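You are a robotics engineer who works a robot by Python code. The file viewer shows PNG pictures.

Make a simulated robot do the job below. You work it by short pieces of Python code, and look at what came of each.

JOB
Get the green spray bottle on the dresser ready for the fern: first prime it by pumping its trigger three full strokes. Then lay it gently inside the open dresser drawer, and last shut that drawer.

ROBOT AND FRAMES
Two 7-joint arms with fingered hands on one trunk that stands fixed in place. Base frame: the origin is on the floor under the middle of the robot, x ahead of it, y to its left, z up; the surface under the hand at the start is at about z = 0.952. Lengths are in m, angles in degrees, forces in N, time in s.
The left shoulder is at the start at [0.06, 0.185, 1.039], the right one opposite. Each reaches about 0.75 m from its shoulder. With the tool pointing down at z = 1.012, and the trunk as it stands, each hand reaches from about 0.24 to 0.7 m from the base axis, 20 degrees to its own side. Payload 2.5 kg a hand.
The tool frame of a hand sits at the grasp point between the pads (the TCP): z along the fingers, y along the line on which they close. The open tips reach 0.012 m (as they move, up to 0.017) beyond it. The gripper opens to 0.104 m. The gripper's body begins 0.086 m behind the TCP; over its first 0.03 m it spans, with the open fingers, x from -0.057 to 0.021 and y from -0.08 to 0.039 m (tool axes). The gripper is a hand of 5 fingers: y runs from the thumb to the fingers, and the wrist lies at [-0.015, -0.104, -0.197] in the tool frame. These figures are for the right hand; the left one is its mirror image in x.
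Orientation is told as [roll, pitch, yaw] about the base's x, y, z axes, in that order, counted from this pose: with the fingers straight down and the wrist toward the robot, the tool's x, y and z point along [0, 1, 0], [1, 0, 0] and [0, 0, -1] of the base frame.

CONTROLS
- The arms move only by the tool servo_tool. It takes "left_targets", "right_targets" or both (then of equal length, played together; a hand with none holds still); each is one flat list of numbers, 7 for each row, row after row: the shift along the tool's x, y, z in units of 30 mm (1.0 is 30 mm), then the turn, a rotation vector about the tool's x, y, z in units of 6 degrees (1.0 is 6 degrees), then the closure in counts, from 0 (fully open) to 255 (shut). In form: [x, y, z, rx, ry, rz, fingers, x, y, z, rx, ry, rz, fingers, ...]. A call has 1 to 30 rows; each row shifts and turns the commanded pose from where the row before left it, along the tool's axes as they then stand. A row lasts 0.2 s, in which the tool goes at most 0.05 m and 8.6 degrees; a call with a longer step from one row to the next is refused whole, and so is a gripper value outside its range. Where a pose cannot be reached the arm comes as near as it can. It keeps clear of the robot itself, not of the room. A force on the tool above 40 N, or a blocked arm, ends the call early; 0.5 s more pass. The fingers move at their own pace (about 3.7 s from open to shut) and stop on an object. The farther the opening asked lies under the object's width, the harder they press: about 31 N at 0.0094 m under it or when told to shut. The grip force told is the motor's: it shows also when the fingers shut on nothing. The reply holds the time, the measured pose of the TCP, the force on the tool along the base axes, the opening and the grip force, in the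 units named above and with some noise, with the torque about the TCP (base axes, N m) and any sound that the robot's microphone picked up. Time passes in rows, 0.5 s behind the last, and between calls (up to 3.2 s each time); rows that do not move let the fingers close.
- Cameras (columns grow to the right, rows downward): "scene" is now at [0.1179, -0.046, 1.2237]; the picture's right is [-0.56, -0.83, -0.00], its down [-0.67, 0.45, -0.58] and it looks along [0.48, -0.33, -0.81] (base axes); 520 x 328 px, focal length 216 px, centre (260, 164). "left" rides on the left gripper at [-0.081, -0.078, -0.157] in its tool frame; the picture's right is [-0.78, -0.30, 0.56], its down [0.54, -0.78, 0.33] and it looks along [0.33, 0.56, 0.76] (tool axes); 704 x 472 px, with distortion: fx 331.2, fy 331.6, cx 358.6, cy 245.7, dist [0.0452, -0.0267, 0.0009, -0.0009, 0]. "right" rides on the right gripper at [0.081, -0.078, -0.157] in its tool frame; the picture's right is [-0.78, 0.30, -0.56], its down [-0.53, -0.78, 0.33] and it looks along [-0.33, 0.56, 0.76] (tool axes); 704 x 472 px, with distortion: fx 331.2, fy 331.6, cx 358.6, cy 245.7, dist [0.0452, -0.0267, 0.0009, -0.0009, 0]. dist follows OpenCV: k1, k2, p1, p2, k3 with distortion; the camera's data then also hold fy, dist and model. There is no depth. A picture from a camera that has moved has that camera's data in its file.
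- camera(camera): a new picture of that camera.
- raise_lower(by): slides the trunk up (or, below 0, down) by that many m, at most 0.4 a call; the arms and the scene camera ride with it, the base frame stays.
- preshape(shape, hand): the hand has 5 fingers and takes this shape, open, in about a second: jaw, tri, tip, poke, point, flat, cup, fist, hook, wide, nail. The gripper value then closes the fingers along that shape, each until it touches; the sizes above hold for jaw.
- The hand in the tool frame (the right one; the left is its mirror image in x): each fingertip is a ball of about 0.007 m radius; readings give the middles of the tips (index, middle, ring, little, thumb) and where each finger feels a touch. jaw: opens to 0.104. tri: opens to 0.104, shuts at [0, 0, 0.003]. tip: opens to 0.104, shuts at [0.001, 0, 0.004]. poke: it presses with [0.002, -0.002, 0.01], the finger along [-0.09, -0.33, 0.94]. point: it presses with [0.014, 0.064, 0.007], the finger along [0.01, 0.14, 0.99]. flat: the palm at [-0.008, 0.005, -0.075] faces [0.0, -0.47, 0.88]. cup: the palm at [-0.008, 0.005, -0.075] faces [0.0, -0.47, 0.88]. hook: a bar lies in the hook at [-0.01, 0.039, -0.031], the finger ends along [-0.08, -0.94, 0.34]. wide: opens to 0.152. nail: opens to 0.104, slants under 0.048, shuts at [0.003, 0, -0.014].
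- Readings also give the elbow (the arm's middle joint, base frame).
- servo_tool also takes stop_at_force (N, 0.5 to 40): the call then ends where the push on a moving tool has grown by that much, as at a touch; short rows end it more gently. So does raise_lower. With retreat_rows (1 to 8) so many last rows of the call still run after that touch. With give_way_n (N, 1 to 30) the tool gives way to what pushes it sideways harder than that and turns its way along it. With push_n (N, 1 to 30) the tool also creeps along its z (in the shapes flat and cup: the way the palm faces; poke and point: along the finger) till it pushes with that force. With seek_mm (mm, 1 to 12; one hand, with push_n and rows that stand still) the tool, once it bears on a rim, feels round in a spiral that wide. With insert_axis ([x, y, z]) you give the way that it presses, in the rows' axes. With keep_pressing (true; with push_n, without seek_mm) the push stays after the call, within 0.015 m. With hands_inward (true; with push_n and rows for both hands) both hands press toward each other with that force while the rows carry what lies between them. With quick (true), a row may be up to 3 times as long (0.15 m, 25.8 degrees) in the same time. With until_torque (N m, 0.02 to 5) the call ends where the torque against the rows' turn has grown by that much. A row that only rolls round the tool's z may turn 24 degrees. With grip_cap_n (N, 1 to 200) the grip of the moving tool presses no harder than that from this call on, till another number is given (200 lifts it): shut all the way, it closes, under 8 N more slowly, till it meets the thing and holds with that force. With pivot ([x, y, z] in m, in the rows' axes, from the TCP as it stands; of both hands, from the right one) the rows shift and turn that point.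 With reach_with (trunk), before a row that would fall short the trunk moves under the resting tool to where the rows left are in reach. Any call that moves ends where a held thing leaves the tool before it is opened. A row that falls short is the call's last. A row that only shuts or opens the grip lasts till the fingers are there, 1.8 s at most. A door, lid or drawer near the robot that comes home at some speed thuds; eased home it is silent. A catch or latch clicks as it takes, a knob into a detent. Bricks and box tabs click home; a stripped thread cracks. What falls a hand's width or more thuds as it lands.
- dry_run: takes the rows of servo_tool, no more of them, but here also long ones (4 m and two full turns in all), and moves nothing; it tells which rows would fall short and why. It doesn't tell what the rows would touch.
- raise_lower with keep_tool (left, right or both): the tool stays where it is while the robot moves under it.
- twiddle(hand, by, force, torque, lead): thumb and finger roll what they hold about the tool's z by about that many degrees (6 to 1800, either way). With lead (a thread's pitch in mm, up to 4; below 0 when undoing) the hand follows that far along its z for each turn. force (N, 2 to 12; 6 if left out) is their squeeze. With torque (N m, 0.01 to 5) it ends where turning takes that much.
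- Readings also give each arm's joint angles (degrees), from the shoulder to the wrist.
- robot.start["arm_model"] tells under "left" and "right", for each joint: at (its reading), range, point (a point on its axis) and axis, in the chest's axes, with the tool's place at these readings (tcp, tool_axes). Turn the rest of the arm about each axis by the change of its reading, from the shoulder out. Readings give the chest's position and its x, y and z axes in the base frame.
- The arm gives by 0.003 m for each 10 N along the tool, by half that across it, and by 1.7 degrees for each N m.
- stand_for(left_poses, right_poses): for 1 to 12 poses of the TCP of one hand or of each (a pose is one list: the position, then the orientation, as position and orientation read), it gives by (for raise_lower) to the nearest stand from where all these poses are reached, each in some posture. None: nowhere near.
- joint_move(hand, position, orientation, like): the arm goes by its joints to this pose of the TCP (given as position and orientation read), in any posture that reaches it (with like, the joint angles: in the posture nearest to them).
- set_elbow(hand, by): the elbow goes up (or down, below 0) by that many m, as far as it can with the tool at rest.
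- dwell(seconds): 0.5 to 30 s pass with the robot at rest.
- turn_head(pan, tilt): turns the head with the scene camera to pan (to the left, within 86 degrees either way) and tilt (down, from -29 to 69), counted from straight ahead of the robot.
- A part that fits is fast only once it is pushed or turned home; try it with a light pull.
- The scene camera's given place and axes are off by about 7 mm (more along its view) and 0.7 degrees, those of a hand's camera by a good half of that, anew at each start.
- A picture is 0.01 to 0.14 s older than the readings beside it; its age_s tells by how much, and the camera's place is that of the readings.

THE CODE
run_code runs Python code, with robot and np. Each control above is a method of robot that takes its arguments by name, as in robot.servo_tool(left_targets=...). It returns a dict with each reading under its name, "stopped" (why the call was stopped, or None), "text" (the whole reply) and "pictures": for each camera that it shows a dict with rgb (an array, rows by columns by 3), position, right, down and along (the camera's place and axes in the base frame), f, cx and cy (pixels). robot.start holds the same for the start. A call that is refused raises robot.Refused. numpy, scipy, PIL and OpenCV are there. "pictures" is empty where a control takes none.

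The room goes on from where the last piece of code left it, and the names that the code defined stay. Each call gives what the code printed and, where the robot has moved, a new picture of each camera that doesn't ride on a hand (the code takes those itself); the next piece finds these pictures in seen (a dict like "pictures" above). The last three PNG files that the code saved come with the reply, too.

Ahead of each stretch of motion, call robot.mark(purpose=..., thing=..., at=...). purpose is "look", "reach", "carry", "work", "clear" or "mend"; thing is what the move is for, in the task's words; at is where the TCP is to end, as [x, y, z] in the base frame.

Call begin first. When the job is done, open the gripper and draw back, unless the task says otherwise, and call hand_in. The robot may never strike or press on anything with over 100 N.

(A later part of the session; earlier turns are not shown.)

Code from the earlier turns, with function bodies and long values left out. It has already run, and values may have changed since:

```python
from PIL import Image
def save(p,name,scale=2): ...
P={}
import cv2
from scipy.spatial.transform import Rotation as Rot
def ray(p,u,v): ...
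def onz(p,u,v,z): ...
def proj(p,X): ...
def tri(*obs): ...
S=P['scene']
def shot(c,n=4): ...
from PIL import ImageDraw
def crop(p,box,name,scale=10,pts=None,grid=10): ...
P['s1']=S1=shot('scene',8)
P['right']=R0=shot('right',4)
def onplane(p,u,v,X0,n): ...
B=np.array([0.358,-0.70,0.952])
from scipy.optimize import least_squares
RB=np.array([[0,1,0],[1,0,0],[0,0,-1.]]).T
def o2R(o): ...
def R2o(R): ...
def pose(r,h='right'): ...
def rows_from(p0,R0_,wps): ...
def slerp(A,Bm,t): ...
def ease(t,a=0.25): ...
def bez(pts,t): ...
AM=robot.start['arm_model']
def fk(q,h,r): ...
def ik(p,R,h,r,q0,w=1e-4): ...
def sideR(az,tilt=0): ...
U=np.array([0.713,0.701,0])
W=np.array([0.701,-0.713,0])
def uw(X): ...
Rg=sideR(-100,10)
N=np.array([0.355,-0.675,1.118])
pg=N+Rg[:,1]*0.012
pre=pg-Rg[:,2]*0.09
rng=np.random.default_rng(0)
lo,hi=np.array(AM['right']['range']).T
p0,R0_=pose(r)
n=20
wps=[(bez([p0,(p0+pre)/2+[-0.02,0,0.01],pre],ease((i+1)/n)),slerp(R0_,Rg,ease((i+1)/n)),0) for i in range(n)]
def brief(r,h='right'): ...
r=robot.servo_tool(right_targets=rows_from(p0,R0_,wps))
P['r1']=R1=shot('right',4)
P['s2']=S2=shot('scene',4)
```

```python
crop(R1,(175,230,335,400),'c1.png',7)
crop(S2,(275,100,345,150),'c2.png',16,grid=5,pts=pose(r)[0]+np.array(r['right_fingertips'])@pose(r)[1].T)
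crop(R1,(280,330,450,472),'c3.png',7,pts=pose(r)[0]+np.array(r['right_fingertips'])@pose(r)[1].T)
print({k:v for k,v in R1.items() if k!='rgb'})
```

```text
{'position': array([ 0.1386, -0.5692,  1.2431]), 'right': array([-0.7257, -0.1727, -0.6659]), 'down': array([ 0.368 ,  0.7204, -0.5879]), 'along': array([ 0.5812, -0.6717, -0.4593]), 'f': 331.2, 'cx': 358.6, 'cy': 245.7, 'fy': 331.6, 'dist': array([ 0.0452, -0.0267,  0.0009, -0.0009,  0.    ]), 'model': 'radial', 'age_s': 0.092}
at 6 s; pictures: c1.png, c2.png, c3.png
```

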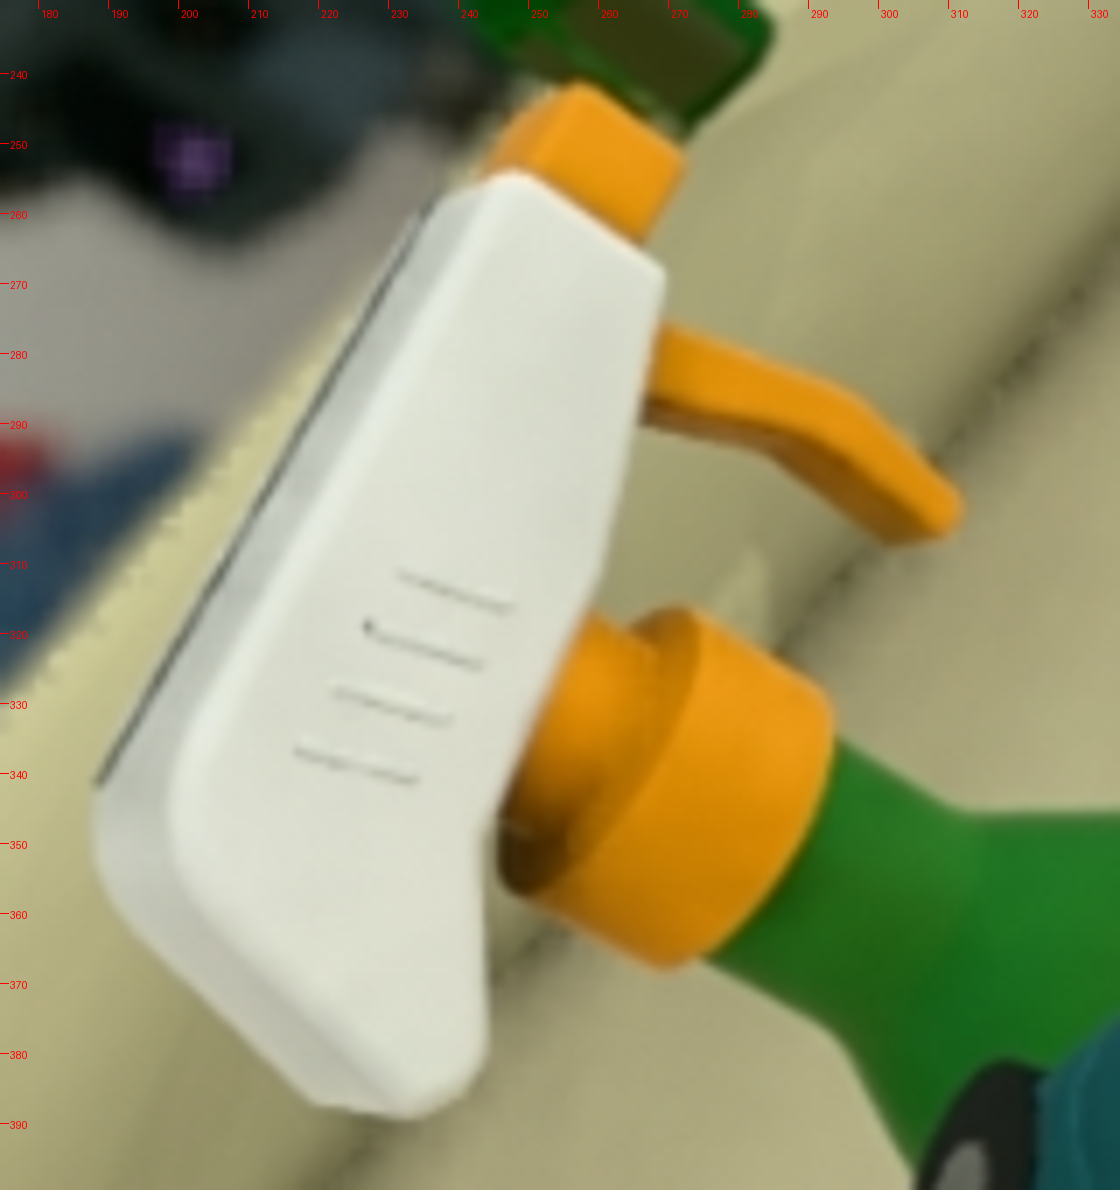

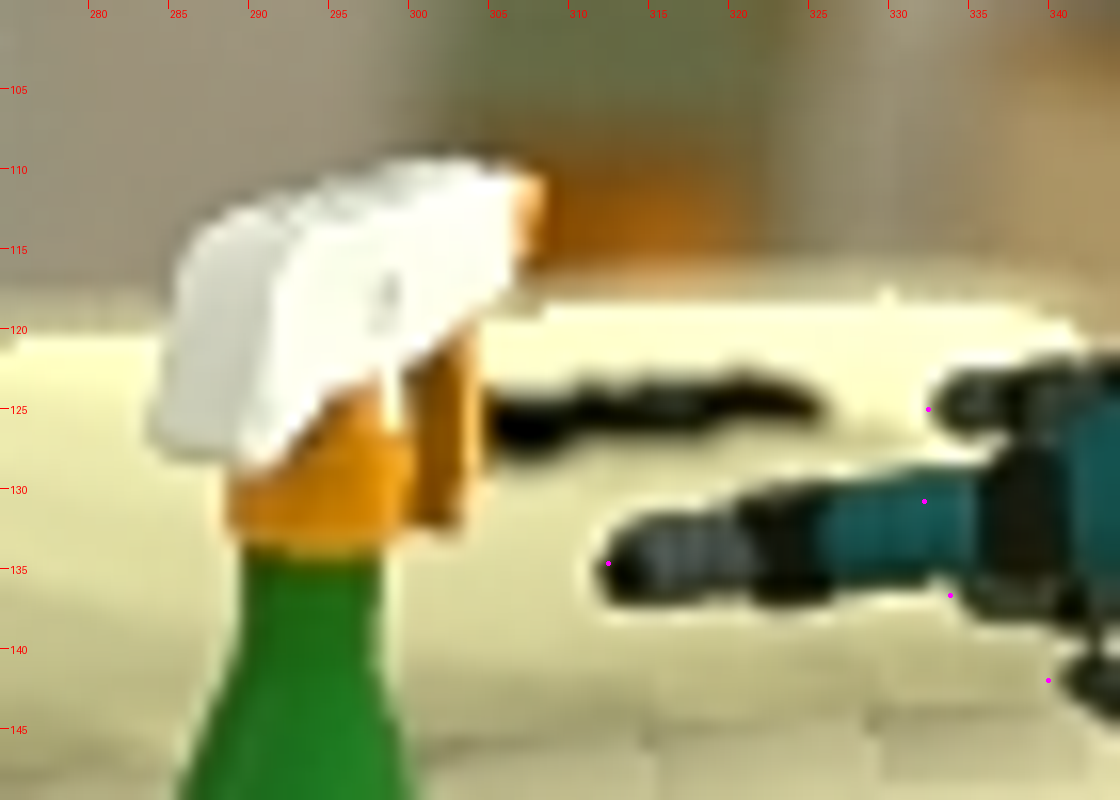

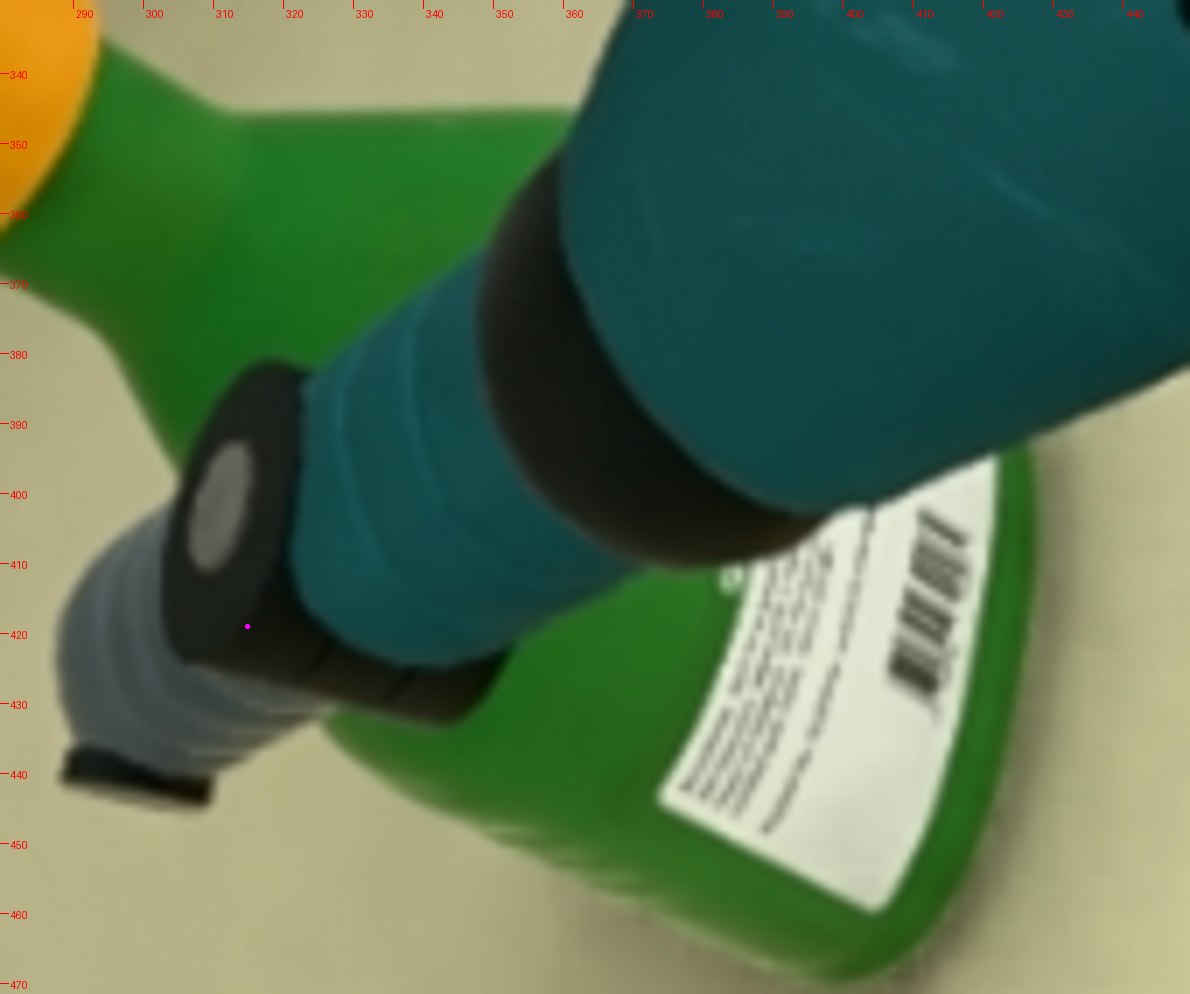

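```python
tips1=pose(r)[0]+np.array(r['right_fingertips'])@pose(r)[1].T
st=robot.start
tips0=pose(st)[0]+np.array(st['right_fingertips'])@pose(st)[1].T
crop(R1,(340,180,460,280),'c1.png',10,pts=tips1)
crop(R0,(270,370,370,460),'c2.png',10,pts=tips0)
crop(S1,(195,105,280,155),'c3.png',14,pts=tips0,grid=5)
print(proj(R1,tips1),proj(R0,tips0),proj(S1,tips0),proj(S2,tips1))
```

```text
[[371.9265 229.1211]
 [389.3894 242.7852]
 [411.3461 253.8914]
 [446.0098 259.4616]
 [314.8875 419.0445]] [[374.1491 225.0257]
 [391.5206 238.7807]
 [413.4263 249.9067]
 [448.1589 255.2961]
 [318.3226 412.9552]] [[204.0789 132.0399]
 [210.3603 131.0788]
 [216.3027 127.3516]
 [221.5841 116.6984]
 [258.8019 140.0616]] [[332.5189 125.0635]
 [332.3036 130.87  ]
 [333.8769 136.7081]
 [340.0545 142.0021]
 [312.5451 134.744 ]]
at 6 s; pictures: c1.png, c2.png, c3.png
```

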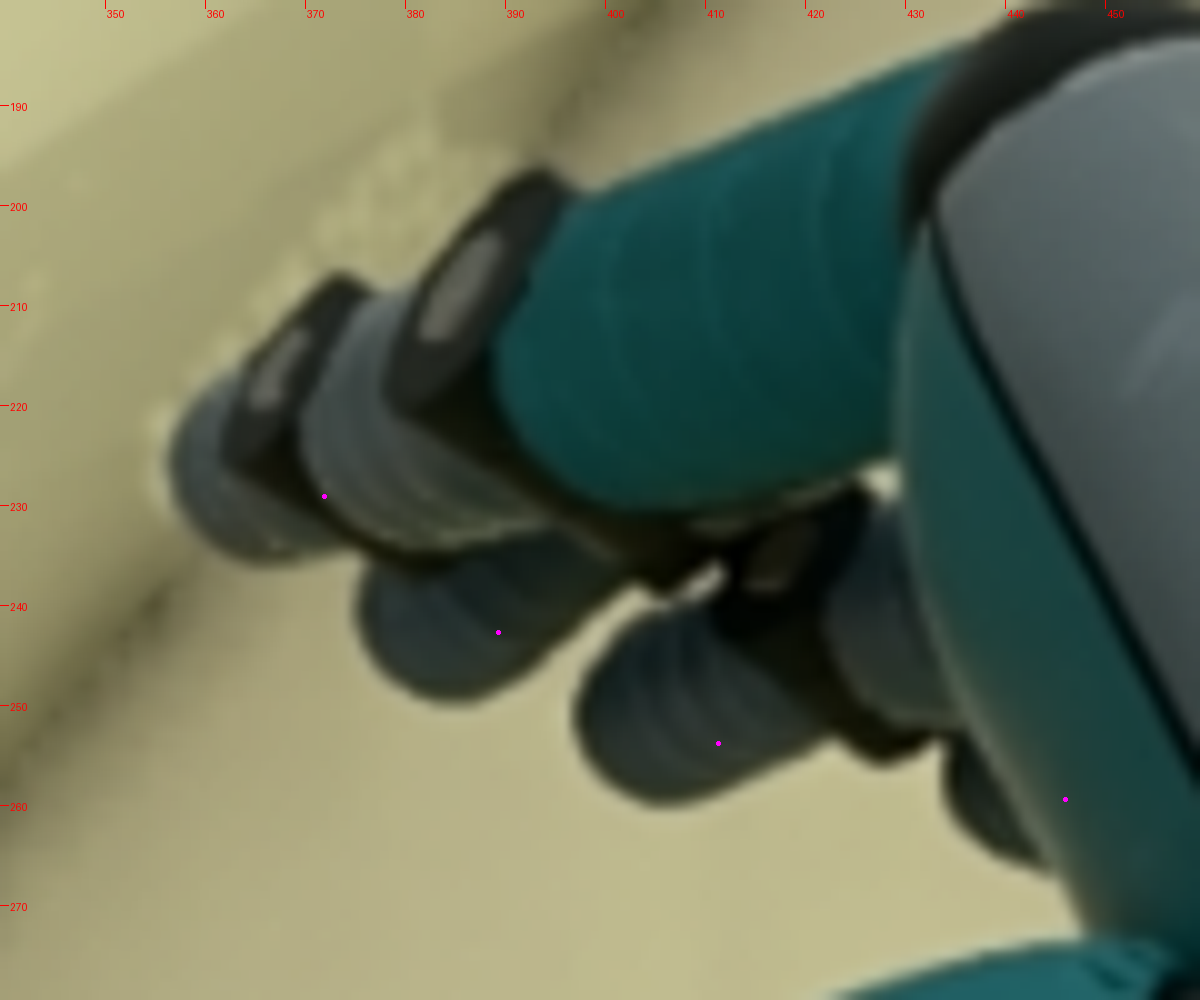

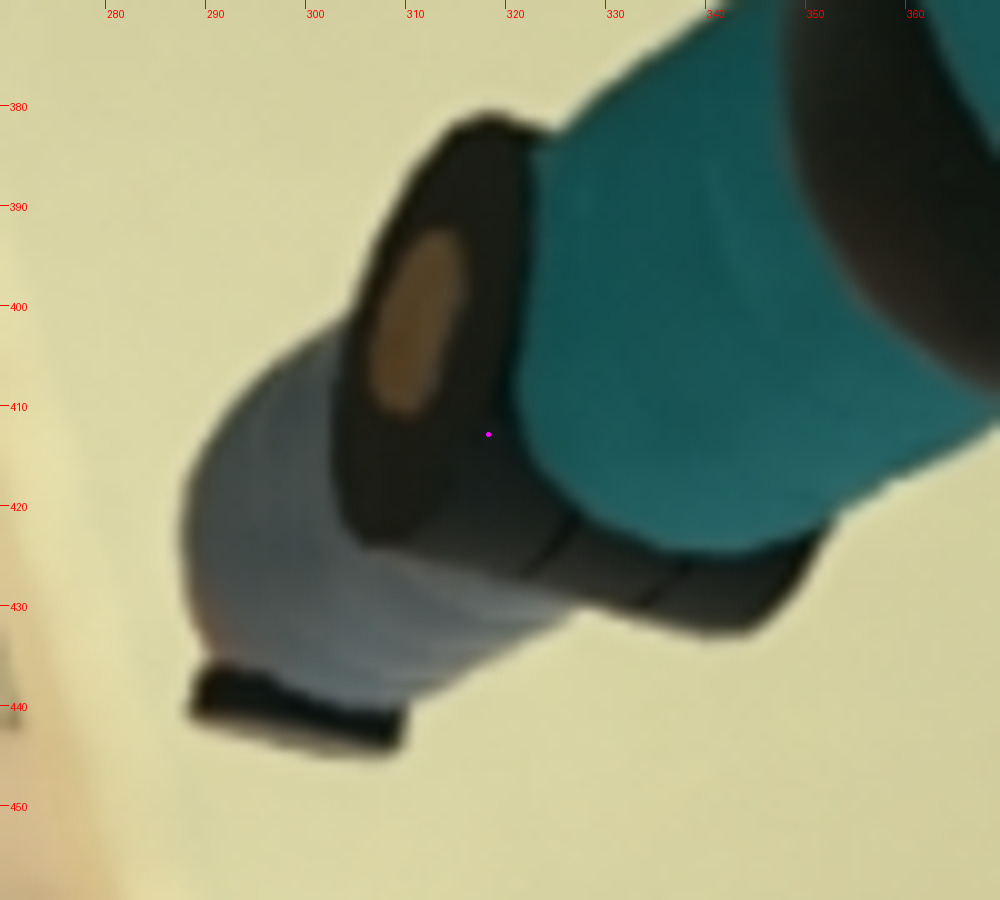

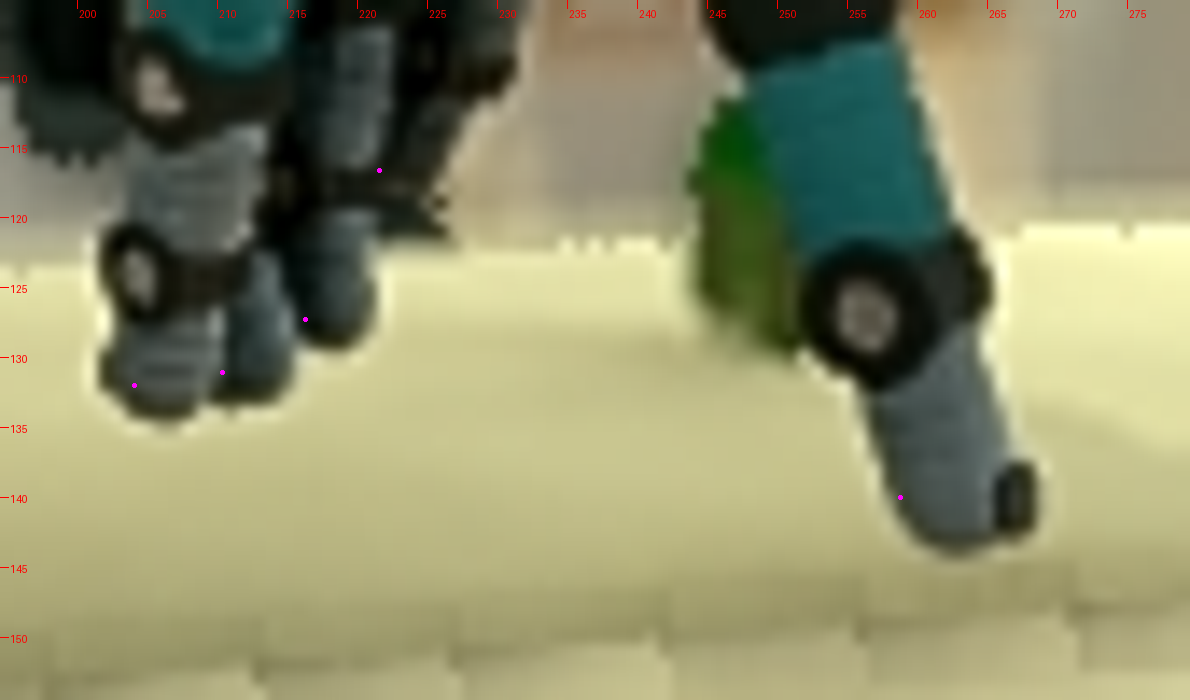

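```python
def camT(p): return np.array(p['position']),np.stack([p['right'],p['down'],p['along']],1)
for p,rr in [(R0,st),(R1,r)]:
    c,C=camT(p);t,T=pose(rr);print(T.T@(c-t),(T.T@C).T)
c,C=camT(R0);t,T=pose(st);c1,C1=camT(R1);t1,T1=pose(r)
CT_p=np.array([0.081,-0.078,-0.157]);CT_R=Rot.from_matrix([T.T@C,T1.T@C1]).mean().as_matrix()
def tool_from_cam(p):
    c,C=camT(p);T=C@CT_R.T;return c-T@CT_p,T
def corr(p,x):
    c,C=camT(p);q=dict(p);q['position']=c+C@x[:3];C2=C@Rot.from_rotvec(x[3:]).as_matrix()
    q['right'],q['down'],q['along']=C2.T;return q
ft=np.array(r['right_fingertips'])
def tipsw(p,ft=ft): t,T=tool_from_cam(p);return t+ft@T.T
L0=P['left']
views={'S':(S,0),'S1':(S1,0),'S2':(S2,0),'R0':(R0,1),'R1':(R1,1),'L':(L0,2)}
feat={'lBL':[('S',420,46.5),('S1',290.5,182.7),('R0',423.7,435.3),('R1',404.7,460.2)],
'lTL':[('S',431.3,26.3),('S1',291.5,169.5),('R0',448.3,438.5),('R1',373.2,443.8)],
'bar':[('S',435,40.7),('S1',298.3,177.3),('R0',443,455.5),('R1',412.3,416.5)],
'k1':[('S',183,125),('L',513,252),('R0',149.5,131.5)],
'k2':[('S',306,143),('R0',206,337),('S1',226.7,295)],
'sb':[('S',206.2,173.5),('L',539.7,276.3),('R0',158,204.3)],
'sg':[('S',269.7,183.7),('L',689,306.2),('R0',187.5,307.7)],
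'dc':[('S',103,220),('L',419,369)],
'tc':[('S',74,58),('L',365,198)],
'collar':[('S1',294.5,129.5),('R1',270.3,342.3)]}
known=[('R1',tipsw(R1)[i],uv) for i,uv in [(0,(366.5,226)),(1,(384.7,240.3)),(2,(406.3,251)),(4,(305,422.5))]]
known+=[('S1',tipsw(R0)[i],uv) for i,uv in [(0,(206.3,131)),(1,(212,130)),(2,(218,126.2)),(4,(262.8,139.5))]]
known+=[('S2',tipsw(R1)[i],uv) for i,uv in [(0,(335.2,124.5)),(4,(314.7,134.4))]]
X0=np.array([tri(*[(views[v][0],a,b) for v,a,b in o])[0] for o in feat.values()])
def res(x):
    off=x[:18].reshape(3,6);X=x[18:].reshape(-1,3)
    V={k:corr(p,off[i]) for k,(p,i) in views.items()}
    e=[]
    for Xi,o in zip(X,feat.values()):
        for v,a,b in o: e+=list((proj(V[v],Xi)[0]-[a,b])/0.7)
    for v,Xi,uv in known: e+=list((proj(V[v],Xi)[0]-uv)/(1.5 if v=='R1' else 0.6))
    e+=list(off[0]/[.005,.005,.008,.008,.008,.008])+list(off[1]/[.003,.003,.005,.005,.005,.005])+list(off[2]/[.003,.003,.005,.005,.005,.005])
    return np.array(e)
s=least_squares(res,np.r_[np.zeros(18),X0.ravel()],x_scale=0.01)
OFF=s.x[:18].reshape(3,6);print(OFF,np.abs(s.fun).max(),np.sqrt(np.mean(s.fun**2)))
for k,X in zip(feat,s.x[18:].reshape(-1,3)): print(k,X,uw(X))
V={k:corr(p,OFF[i]) for k,(p,i) in views.items()}
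print('tool true',tool_from_cam(R1)[0],R2o(tool_from_cam(R1)[1]),'rep',pose(r)[0])
print('tool true',tool_from_cam(R0)[0],R2o(tool_from_cam(R0)[1]),'rep',pose(st)[0])
print('nozzle top near corner',tri((V['S1'],308.5,110.7),(V['R1'],257.5,241.5)))
print('trig tip',tri((V['S1'],301.8,132.6),(V['R1'],306,306.5)))
print('tail near',tri((V['S1'],290,128.5),(V['R1'],240,386)))
print('rear top near',tri((V['S1'],292.7,114.5),(V['R1'],199,347)))
```

```text
[ 0.0817 -0.0797 -0.1567] [[-0.7756  0.2956 -0.5577]
 [-0.5347 -0.7774  0.3312]
 [-0.3358  0.5551  0.7611]]
[ 0.0816 -0.0773 -0.1582] [[-0.7755  0.2962 -0.5574]
 [-0.5356 -0.7762  0.3327]
 [-0.3343  0.5566  0.7606]]
[[-0.0051  0.0022  0.0076  0.0029  0.0026 -0.0029]
 [ 0.0033 -0.0004  0.0045 -0.0018  0.0049 -0.0018]
 [ 0.0027  0.0004 -0.0024  0.0008  0.0038 -0.0009]] 1.113270384953656 0.42749240626049767
lBL [ 0.345  -0.6414  0.9695] [-0.2036  0.6991  0.9695]
lTL [ 0.3456 -0.6419  1.0114] [-0.2036  0.6999  1.0114]
bar [ 0.3326 -0.6722  0.9785] [-0.2341  0.7124  0.9785]
k1 [ 0.6305 -0.1133  0.7708] [0.3701 0.5227 0.7708]
k2 [ 0.3754 -0.363   0.7755] [0.0132 0.5219 0.7755]
sb [ 0.6671 -0.1368  0.4502] [0.3797 0.5652 0.4502]
sg [ 0.4758 -0.3299  0.4549] [0.108  0.5688 0.4549]
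dc [0.5536 0.1919 0.6349] [0.5292 0.2512 0.6349]
tc [0.7887 0.0419 0.9454] [0.5917 0.523  0.9454]
collar [ 0.3587 -0.6778  1.1241] [-0.2194  0.7347  1.1241]
tool true [ 0.263  -0.6714  1.1365] [  80.0239   -0.2496 -100.2281] rep [ 0.2642 -0.6707  1.1355]
tool true [ 0.3439 -0.3739  1.1795] [ 0.1762  0.1364 -0.0439] rep [ 0.3457 -0.3745  1.1798]
nozzle top near corner (array([ 0.3408, -0.7328,  1.174 ]), [0.0004, 0.0004])
trig tip (array([ 0.3501, -0.7156,  1.109 ]), [0.0004, 0.0004])
tail near (array([ 0.3573, -0.6414,  1.1344]), [0.0003, 0.0003])
rear top near (array([ 0.3559, -0.6512,  1.1714]), [0.0006, 0.0006])
at 6 s; pictures: none, as the robot has not moved
```

```python
a=onz(V['R1'],188.3,342,1.18);b=onz(V['R1'],236,258.5,1.18);print(a,b,np.degrees(np.arctan2(*(b-a)[1::-1])))
Bc=np.array([0.3587,-0.6778,0]);az=-102
def rect(p,O,e1,e2,rng1,rng2,name,ppm=4000,pts=None,step=0.01):
    s1=np.arange(rng1[0],rng1[1],1/ppm);s2=np.arange(rng2[1],rng2[0],-1/ppm)
    A,Bq=np.meshgrid(s1,s2);X=O+A[...,None]*e1+Bq[...,None]*e2
    X=X-np.array(p['position']);x=X@p['right'];y=X@p['down'];z=X@p['along'];x=x/z;y=y/z
    if 'dist' in p:
        k1,k2,p1,p2,_=p['dist'];r2=x*x+y*y;f=1+k1*r2+k2*r2*r2
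        x,y=x*f+2*p1*x*y+p2*(r2+2*x*x),y*f+p1*(r2+2*y*y)+2*p2*x*y
        x[r2>2.5]=-9
    x[z<0]=-9
    im=cv2.remap(p['rgb'].astype(np.uint8),(p['cx']+p['f']*x).astype('f4'),(p['cy']+p.get('fy',p['f'])*y).astype('f4'),cv2.INTER_CUBIC)
    im=Image.fromarray(im);d=ImageDraw.Draw(im,'RGBA')
    for g in np.arange(np.ceil(rng1[0]/step)*step,rng1[1],step):
        xx=(g-rng1[0])*ppm;d.line([xx,0,xx,im.height],fill=(0,0,255,60));d.text((xx+2,2),'%.3f'%g,fill=(255,0,0))
    for g in np.arange(np.ceil(rng2[0]/step)*step,rng2[1],step):
        yy=(rng2[1]-g)*ppm;d.line([0,yy,im.width,yy],fill=(0,0,255,60));d.text((2,yy+2),'%.3f'%g,fill=(255,0,0))
    if pts is not None:
        for X in pts:
            xx=((X-O)@e1-rng1[0])*ppm;yy=(rng2[1]-(X-O)@e2)*ppm;rr=0.007*ppm;d.ellipse([xx-rr,yy-rr,xx+rr,yy+rr],outline=(255,0,255))
    im.save(name)
Rb=sideR(az);Z=np.array([0,0,1.])
rect(V['R1'],Bc,Rb[:,1],Z,(-0.07,0.08),(0.93,1.2),'c1.png',4500)
rect(V['R1'],Bc+[0,0,0.954],Rb[:,1],Rb[:,2],(-0.08,0.08),(-0.06,0.06),'c2.png',4000)
rect(V['R0'],Bc+[0,0,0.954],Rb[:,1],Rb[:,2],(-0.08,0.08),(-0.06,0.06),'c3.png',4000)
```

```text
[ 0.3488 -0.6485  1.18  ] [ 0.3484 -0.7146  1.18  ] -90.35859826445832
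at 6 s; pictures: c1.png, c2.png, c3.png
```

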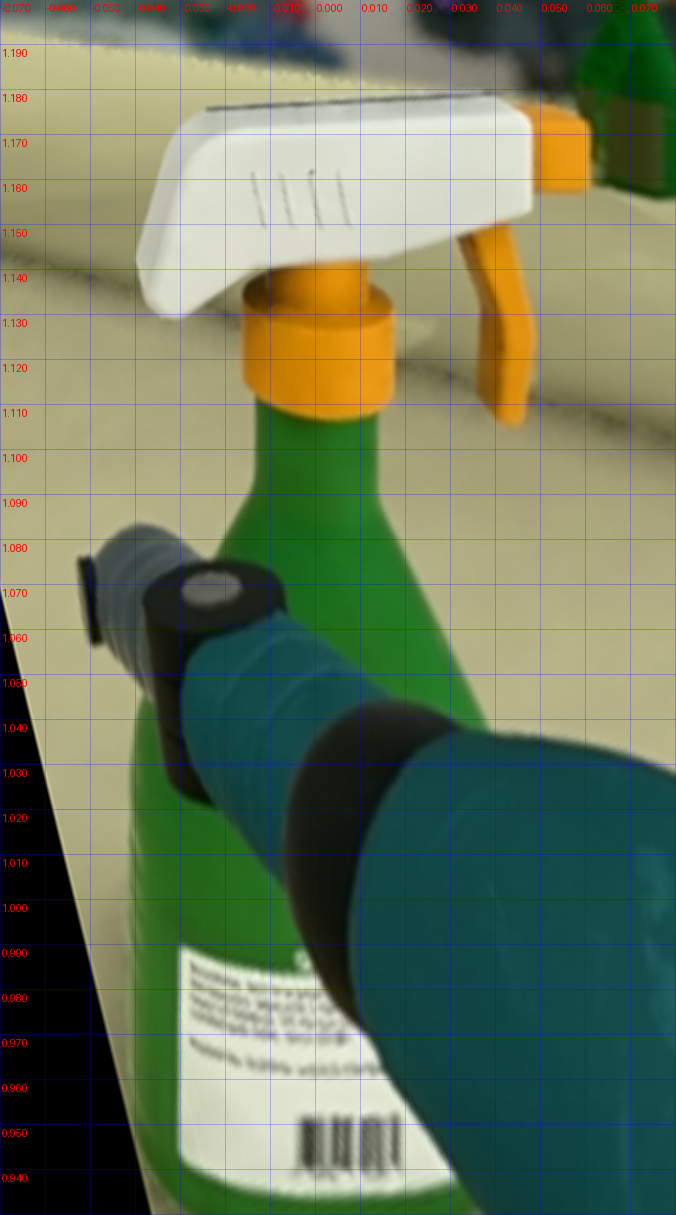

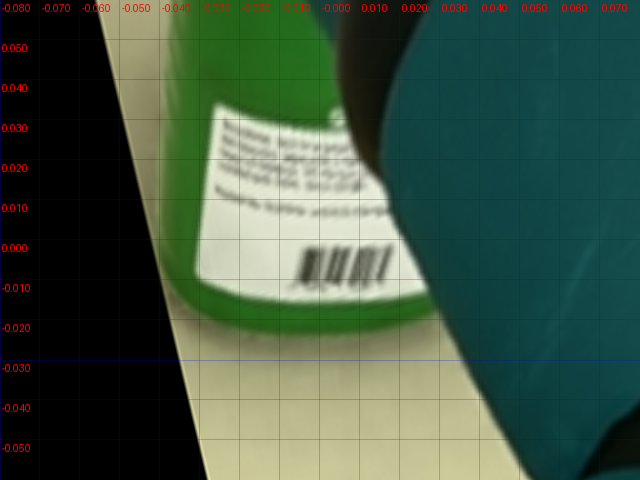

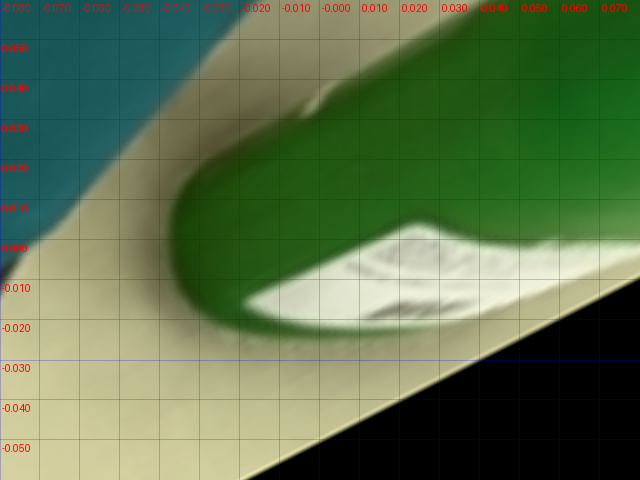

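```python
def cnt(w): return float(np.clip(255*(1-w/0.104),0,255))
def bl(X): X=np.atleast_2d(X)-Bc;return np.stack([X@Rb[:,1],X@Rb[:,2],X[:,2]],1)
Rg=sideR(az,3)
pg=Bc+Rb[:,1]*0.011-Rb[:,2]*0.006+Z*1.123
q,e=ik(pg,Rg,'right',r,np.array(r['right_joint angles']));print(q,e,uw(fk(q,'right',r)[2]))
robot.mark(purpose="reach",thing="trigger of the green spray bottle",at=[float(x) for x in pg])
r=robot.preshape(shape='tri',hand='right');brief(r)
ft=np.array(r['right_fingertips'])
print(bl(pg+ft@Rg.T))
ok=ft[0,1]>0.05 and ft[1,1]>0.05 and ft[4,1]<-0.05 and all((ft[i,1]>0.04 or ft[i,2]<-0.025) for i in (2,3))
if ok:
    p0,R0_=tool_from_cam(robot.camera(camera='right')['pictures']['right'])
    n=10
    wps=[(bez([p0,pg-Rb[:,2]*0.05,pg],ease((i+1)/n)),slerp(R0_,Rg,ease(min(1,(i+1)/7))),cnt(0.104-0.014*(i+1)/n)) for i in range(n)]
    r=robot.servo_tool(right_targets=rows_from(p0,R0_,wps));brief(r)
    R2=shot('right',4);S3=shot('scene',4)
    V['R2']=corr(R2,OFF[1]);V['S3']=corr(S3,OFF[0])
    tw=tipsw(R2,np.array(r['right_fingertips']));print(bl(tw))
    save(R2,'r2.png',2)
    rect(V['R2'],Bc,Rb[:,1],Z,(-0.07,0.08),(1.03,1.2),'c1.png',5000,pts=tw)
    crop(V['S3'],(275,100,345,150),'c2.png',14,grid=5,pts=tw)
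```

```text
[ 44.8229  44.4808  59.2217  94.1894  16.8811 -71.0692  60.3655] 3.5798825330912846e-06 [[-0.0451  0.1306  1.0387]
 [-0.0873  0.1735  1.0386]
 [-0.098   0.2424  0.9976]
 [-0.1325  0.4114  0.9176]
 [-0.1736  0.4559  0.9758]
 [-0.2539  0.5133  1.1183]
 [-0.2573  0.5681  1.116 ]]
t 7.3 stopped: None
   right_position: [0.2641, -0.6707, 1.1356]
   right_orientation: [80.0, -0.2, -100.2]
   right_force: [0.3, -1.1, 0.4]
   right_ft_torque: [0.0, 0.01, 0.01]
   right_gripper_width: 0.1021
   right_finger_force: 0.0
   right_shape: tri
   right_fingertips: [[0.0073, 0.0582, 0.0035], [-0.0091, 0.059, 0.0034], [-0.0242, -0.0068, -0.0531], [-0.0366, -0.0091, -0.0572], [0.0004, -0.0586, 0.002]]
   right_joint angles: [41.2, 54.9, 69.4, 101.0, 23.4, -92.9, 55.2]
   right_elbow: [0.1581, -0.4154, 0.9388]
   chest position: [0.0022, -0.0021, 1.0388]
[[ 0.0692 -0.0021  1.1301]
 [ 0.07   -0.0031  1.1137]
 [ 0.0042 -0.0603  1.1016]
 [ 0.0019 -0.065   1.0894]
 [-0.0476 -0.004   1.1233]]
t 9.8 stopped: None
   right_position: [0.3516, -0.6855, 1.1209]
   right_orientation: [86.8, 0.3, -101.6]
   right_force: [1.3, 0.4, 0.2]
   right_ft_torque: [0.01, 0.0, 0.0]
   right_gripper_width: 0.0903
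   right_finger_force: 0.1
   right_shape: tri
   right_fingertips: [[0.009, 0.0491, 0.0053], [-0.0099, 0.0486, 0.0039], [-0.025, -0.0071, -0.0571], [-0.0357, -0.008, -0.0627], [0.0006, -0.0464, 0.0051]]
   right_joint angles: [44.8, 44.2, 59.7, 95.5, 17.2, -72.6, 60.2]
   right_elbow: [0.1924, -0.3854, 0.9172]
   right joints allow a turn about the tool's z of: [100.0, -110.0]
   chest position: [0.0026, -0.0021, 1.0388]
[[ 0.0595  0.0001  1.1307]
 [ 0.0589 -0.0023  1.1119]
 [ 0.0036 -0.0645  1.1004]
 [ 0.0027 -0.0707  1.09  ]
 [-0.0361 -0.0013  1.1228]]
at 10 s; pictures: scene, r2.png, c1.png, c2.png
```

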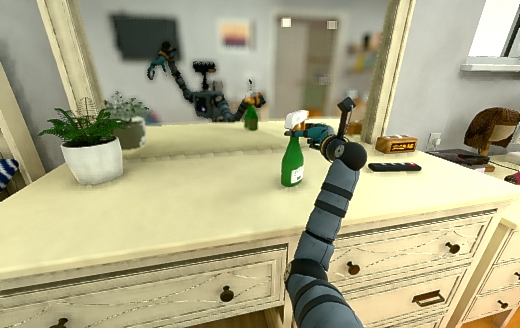

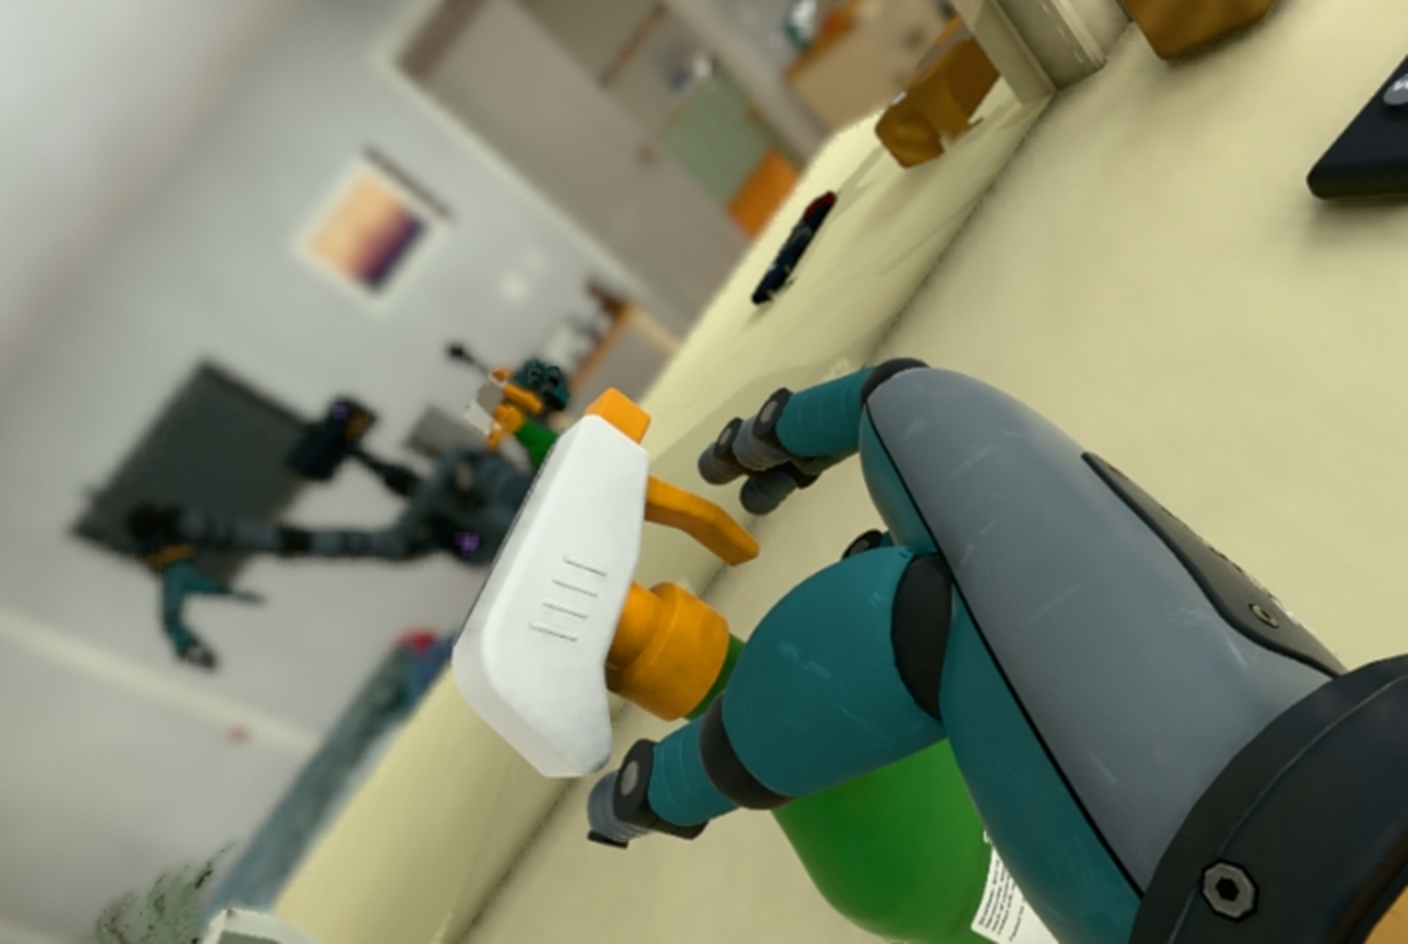

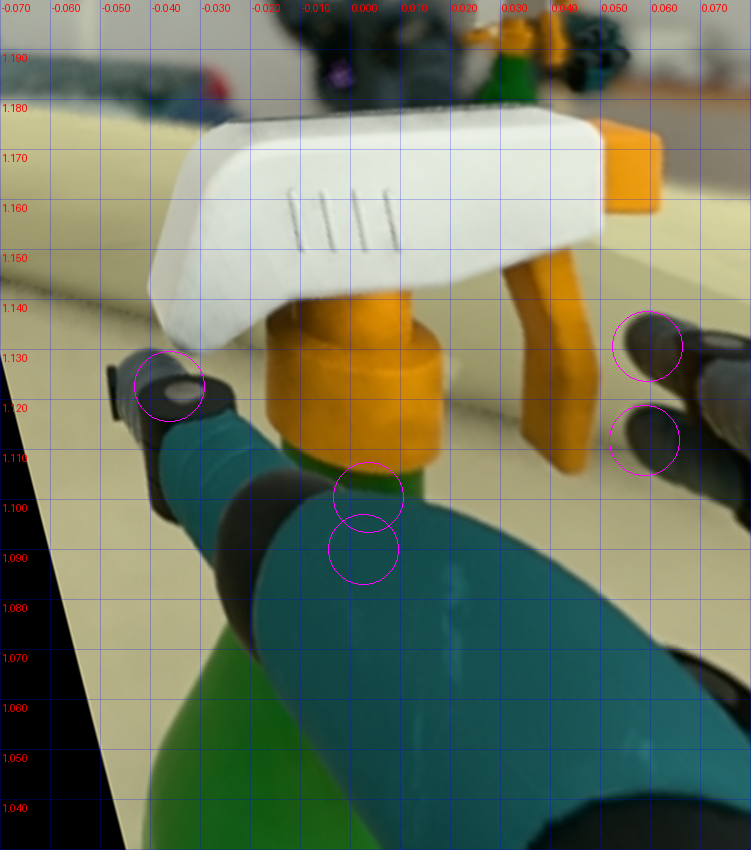

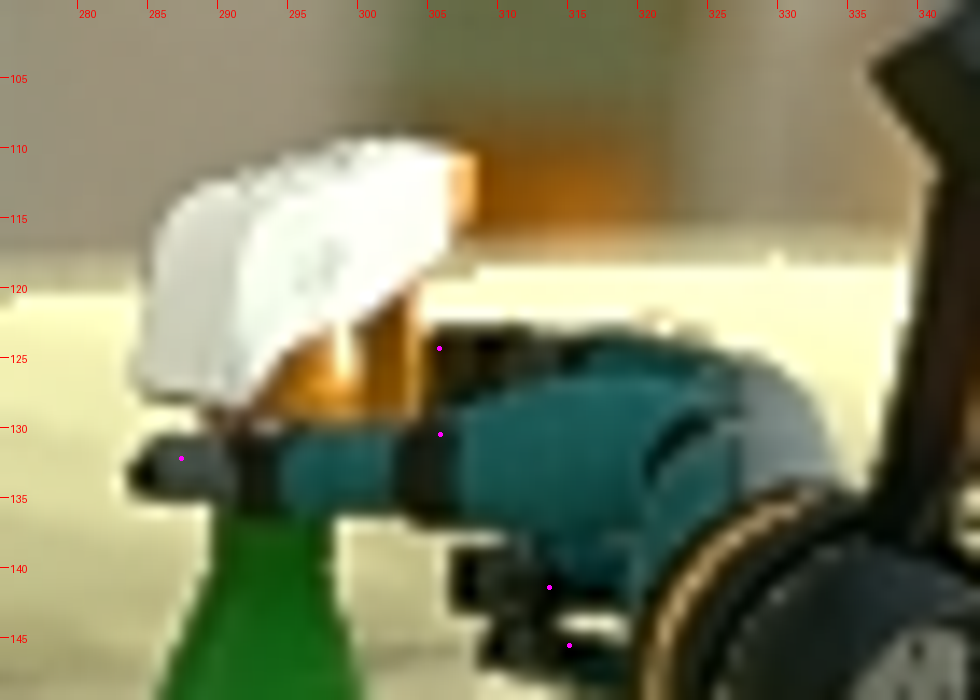

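```python
def look(name,full=False,zr=(1.06,1.2)):
    Rr=shot('right',2);Vr=corr(Rr,OFF[1])
    tw=tipsw(Rr,np.array(r['right_fingertips']));print(bl(tw)[[0,1,4]])
    rect(Vr,Bc,Rb[:,1],Z,(-0.07,0.08),zr,name,5000,pts=tw[[0,1,4]])
    if full: save(Rr,'full.png',2)
    return Vr
robot.mark(purpose="work",thing="trigger of the green spray bottle",at=[float(x) for x in pg])
rows=[]
for i,w in enumerate(np.linspace(0.085,0.034,10)):
    rows+=[0,-0.001/0.03 if i>=7 else 0,0.0003/0.03 if i<3 else 0,0,0,0,cnt(w)]
rows+=[0,0,0,0,0,0,cnt(0.033)]*2
r=robot.servo_tool(right_targets=rows);brief(r)
V['p1']=look('c1.png',True)
```

```text
t 15.2 stopped: None
   right_position: [0.3523, -0.6835, 1.1212]
   right_orientation: [86.9, 0.3, -102.0]
   right_force: [-0.4, -0.5, -0.8]
   right_mean force: [-0.01, 0.58, 0.18]
   right_ft_torque: [0.07, -0.02, -0.01]
   right_gripper_width: 0.0404
   right_finger_force: 24.3
   right_shape: tri
   right_fingertips: [[0.0077, 0.0354, 0.0033], [-0.011, 0.0299, 0.0027], [-0.0259, -0.0034, -0.0663], [-0.0367, -0.0063, -0.0703], [0.0001, -0.0257, 0.003]]
   right_touch: [[0.0084, 0.0311, 0.0035], [-0.0084, 0.0249, 0.0041], -, -, [0.0005, -0.022, 0.0037]]
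   right_joint angles: [44.8, 43.6, 59.4, 96.8, 16.4, -72.9, 61.0]
   right_elbow: [0.1969, -0.3834, 0.917]
   right joints allow a turn about the tool's z of: [100.0, -120.0]
   chest position: [0.0034, -0.0037, 1.0393]
   heard: click
[[ 0.0429 -0.001   1.1304]
 [ 0.0373 -0.0026  1.1118]
 [-0.0182 -0.0017  1.1232]]
at 15 s; pictures: scene, c1.png, full.png
```

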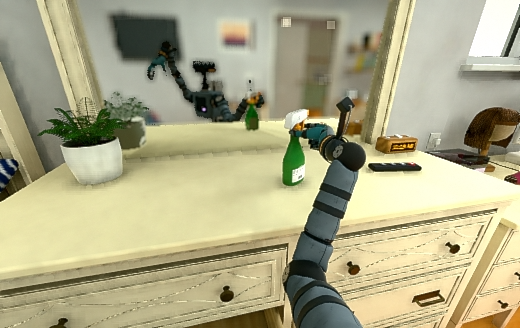

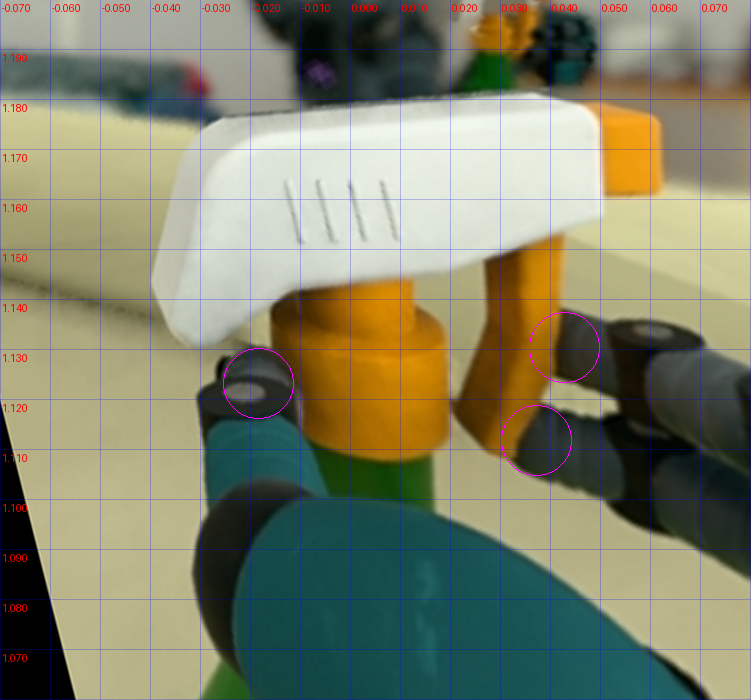

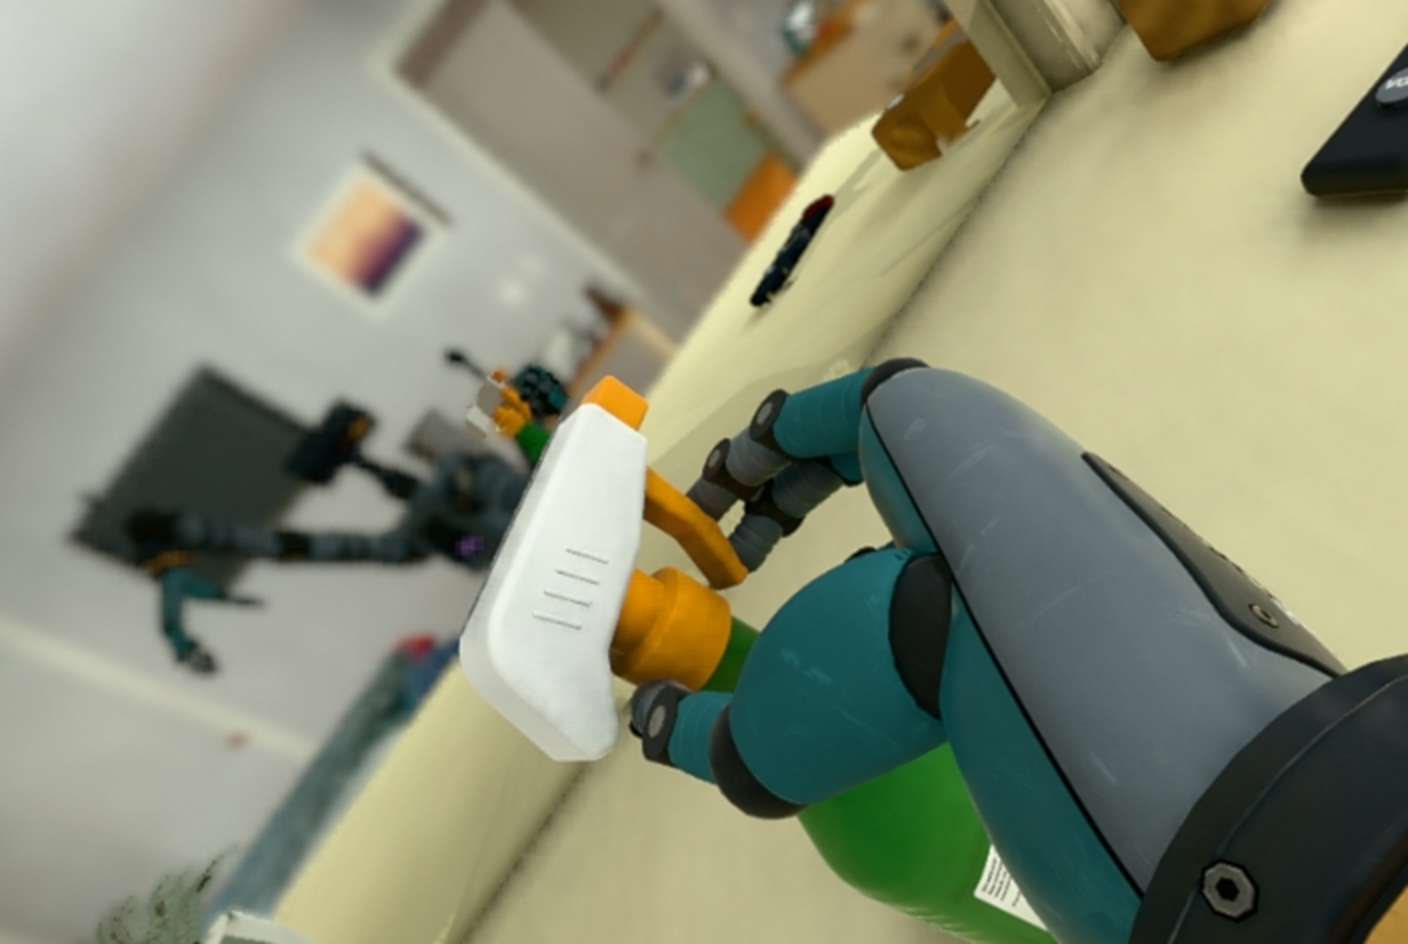

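```python
r=robot.servo_tool(right_targets=[0,0,0,0,0,0,cnt(0.027)]);brief(r)
V['p1b']=look('c1.png',False)
a=V['p1']['rgb'][170:400,220:450];b=V['p1b']['rgb'][170:400,220:450]
Image.fromarray(np.hstack([a,b,np.clip(128+2*(b.astype(int)-a),0,255).astype(np.uint8)])).resize((1725,575),Image.BICUBIC).save('c2.png')
```

```text
t 15.8 stopped: None
   right_position: [0.3522, -0.6835, 1.1212]
   right_orientation: [87.0, 0.3, -102.0]
   right_force: [0.1, 0.7, -0.5]
   right_mean force: [0.01, 0.21, -0.91]
   right_ft_torque: [0.09, 0.0, 0.0]
   right_gripper_width: 0.04
   right_finger_force: 30.6
   right_shape: tri
   right_fingertips: [[0.0077, 0.0354, 0.0033], [-0.011, 0.0299, 0.0027], [-0.0259, -0.0034, -0.0663], [-0.0367, -0.0063, -0.0703], [-0.0013, -0.0262, 0.0037]]
   right_touch: [[0.0083, 0.0311, 0.0033], [-0.0079, 0.0258, 0.0031], -, -, [-0.0001, -0.0219, 0.0039]]
   right_joint angles: [44.8, 43.6, 59.4, 96.8, 16.4, -72.8, 60.9]
   right_elbow: [0.1969, -0.3834, 0.917]
   right joints allow a turn about the tool's z of: [100.0, -120.0]
   chest position: [0.0034, -0.0038, 1.0393]
[[ 0.0429 -0.001   1.1305]
 [ 0.0373 -0.0026  1.1119]
 [-0.0188 -0.0012  1.1218]]
at 16 s; pictures: scene, c1.png, c2.png
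```

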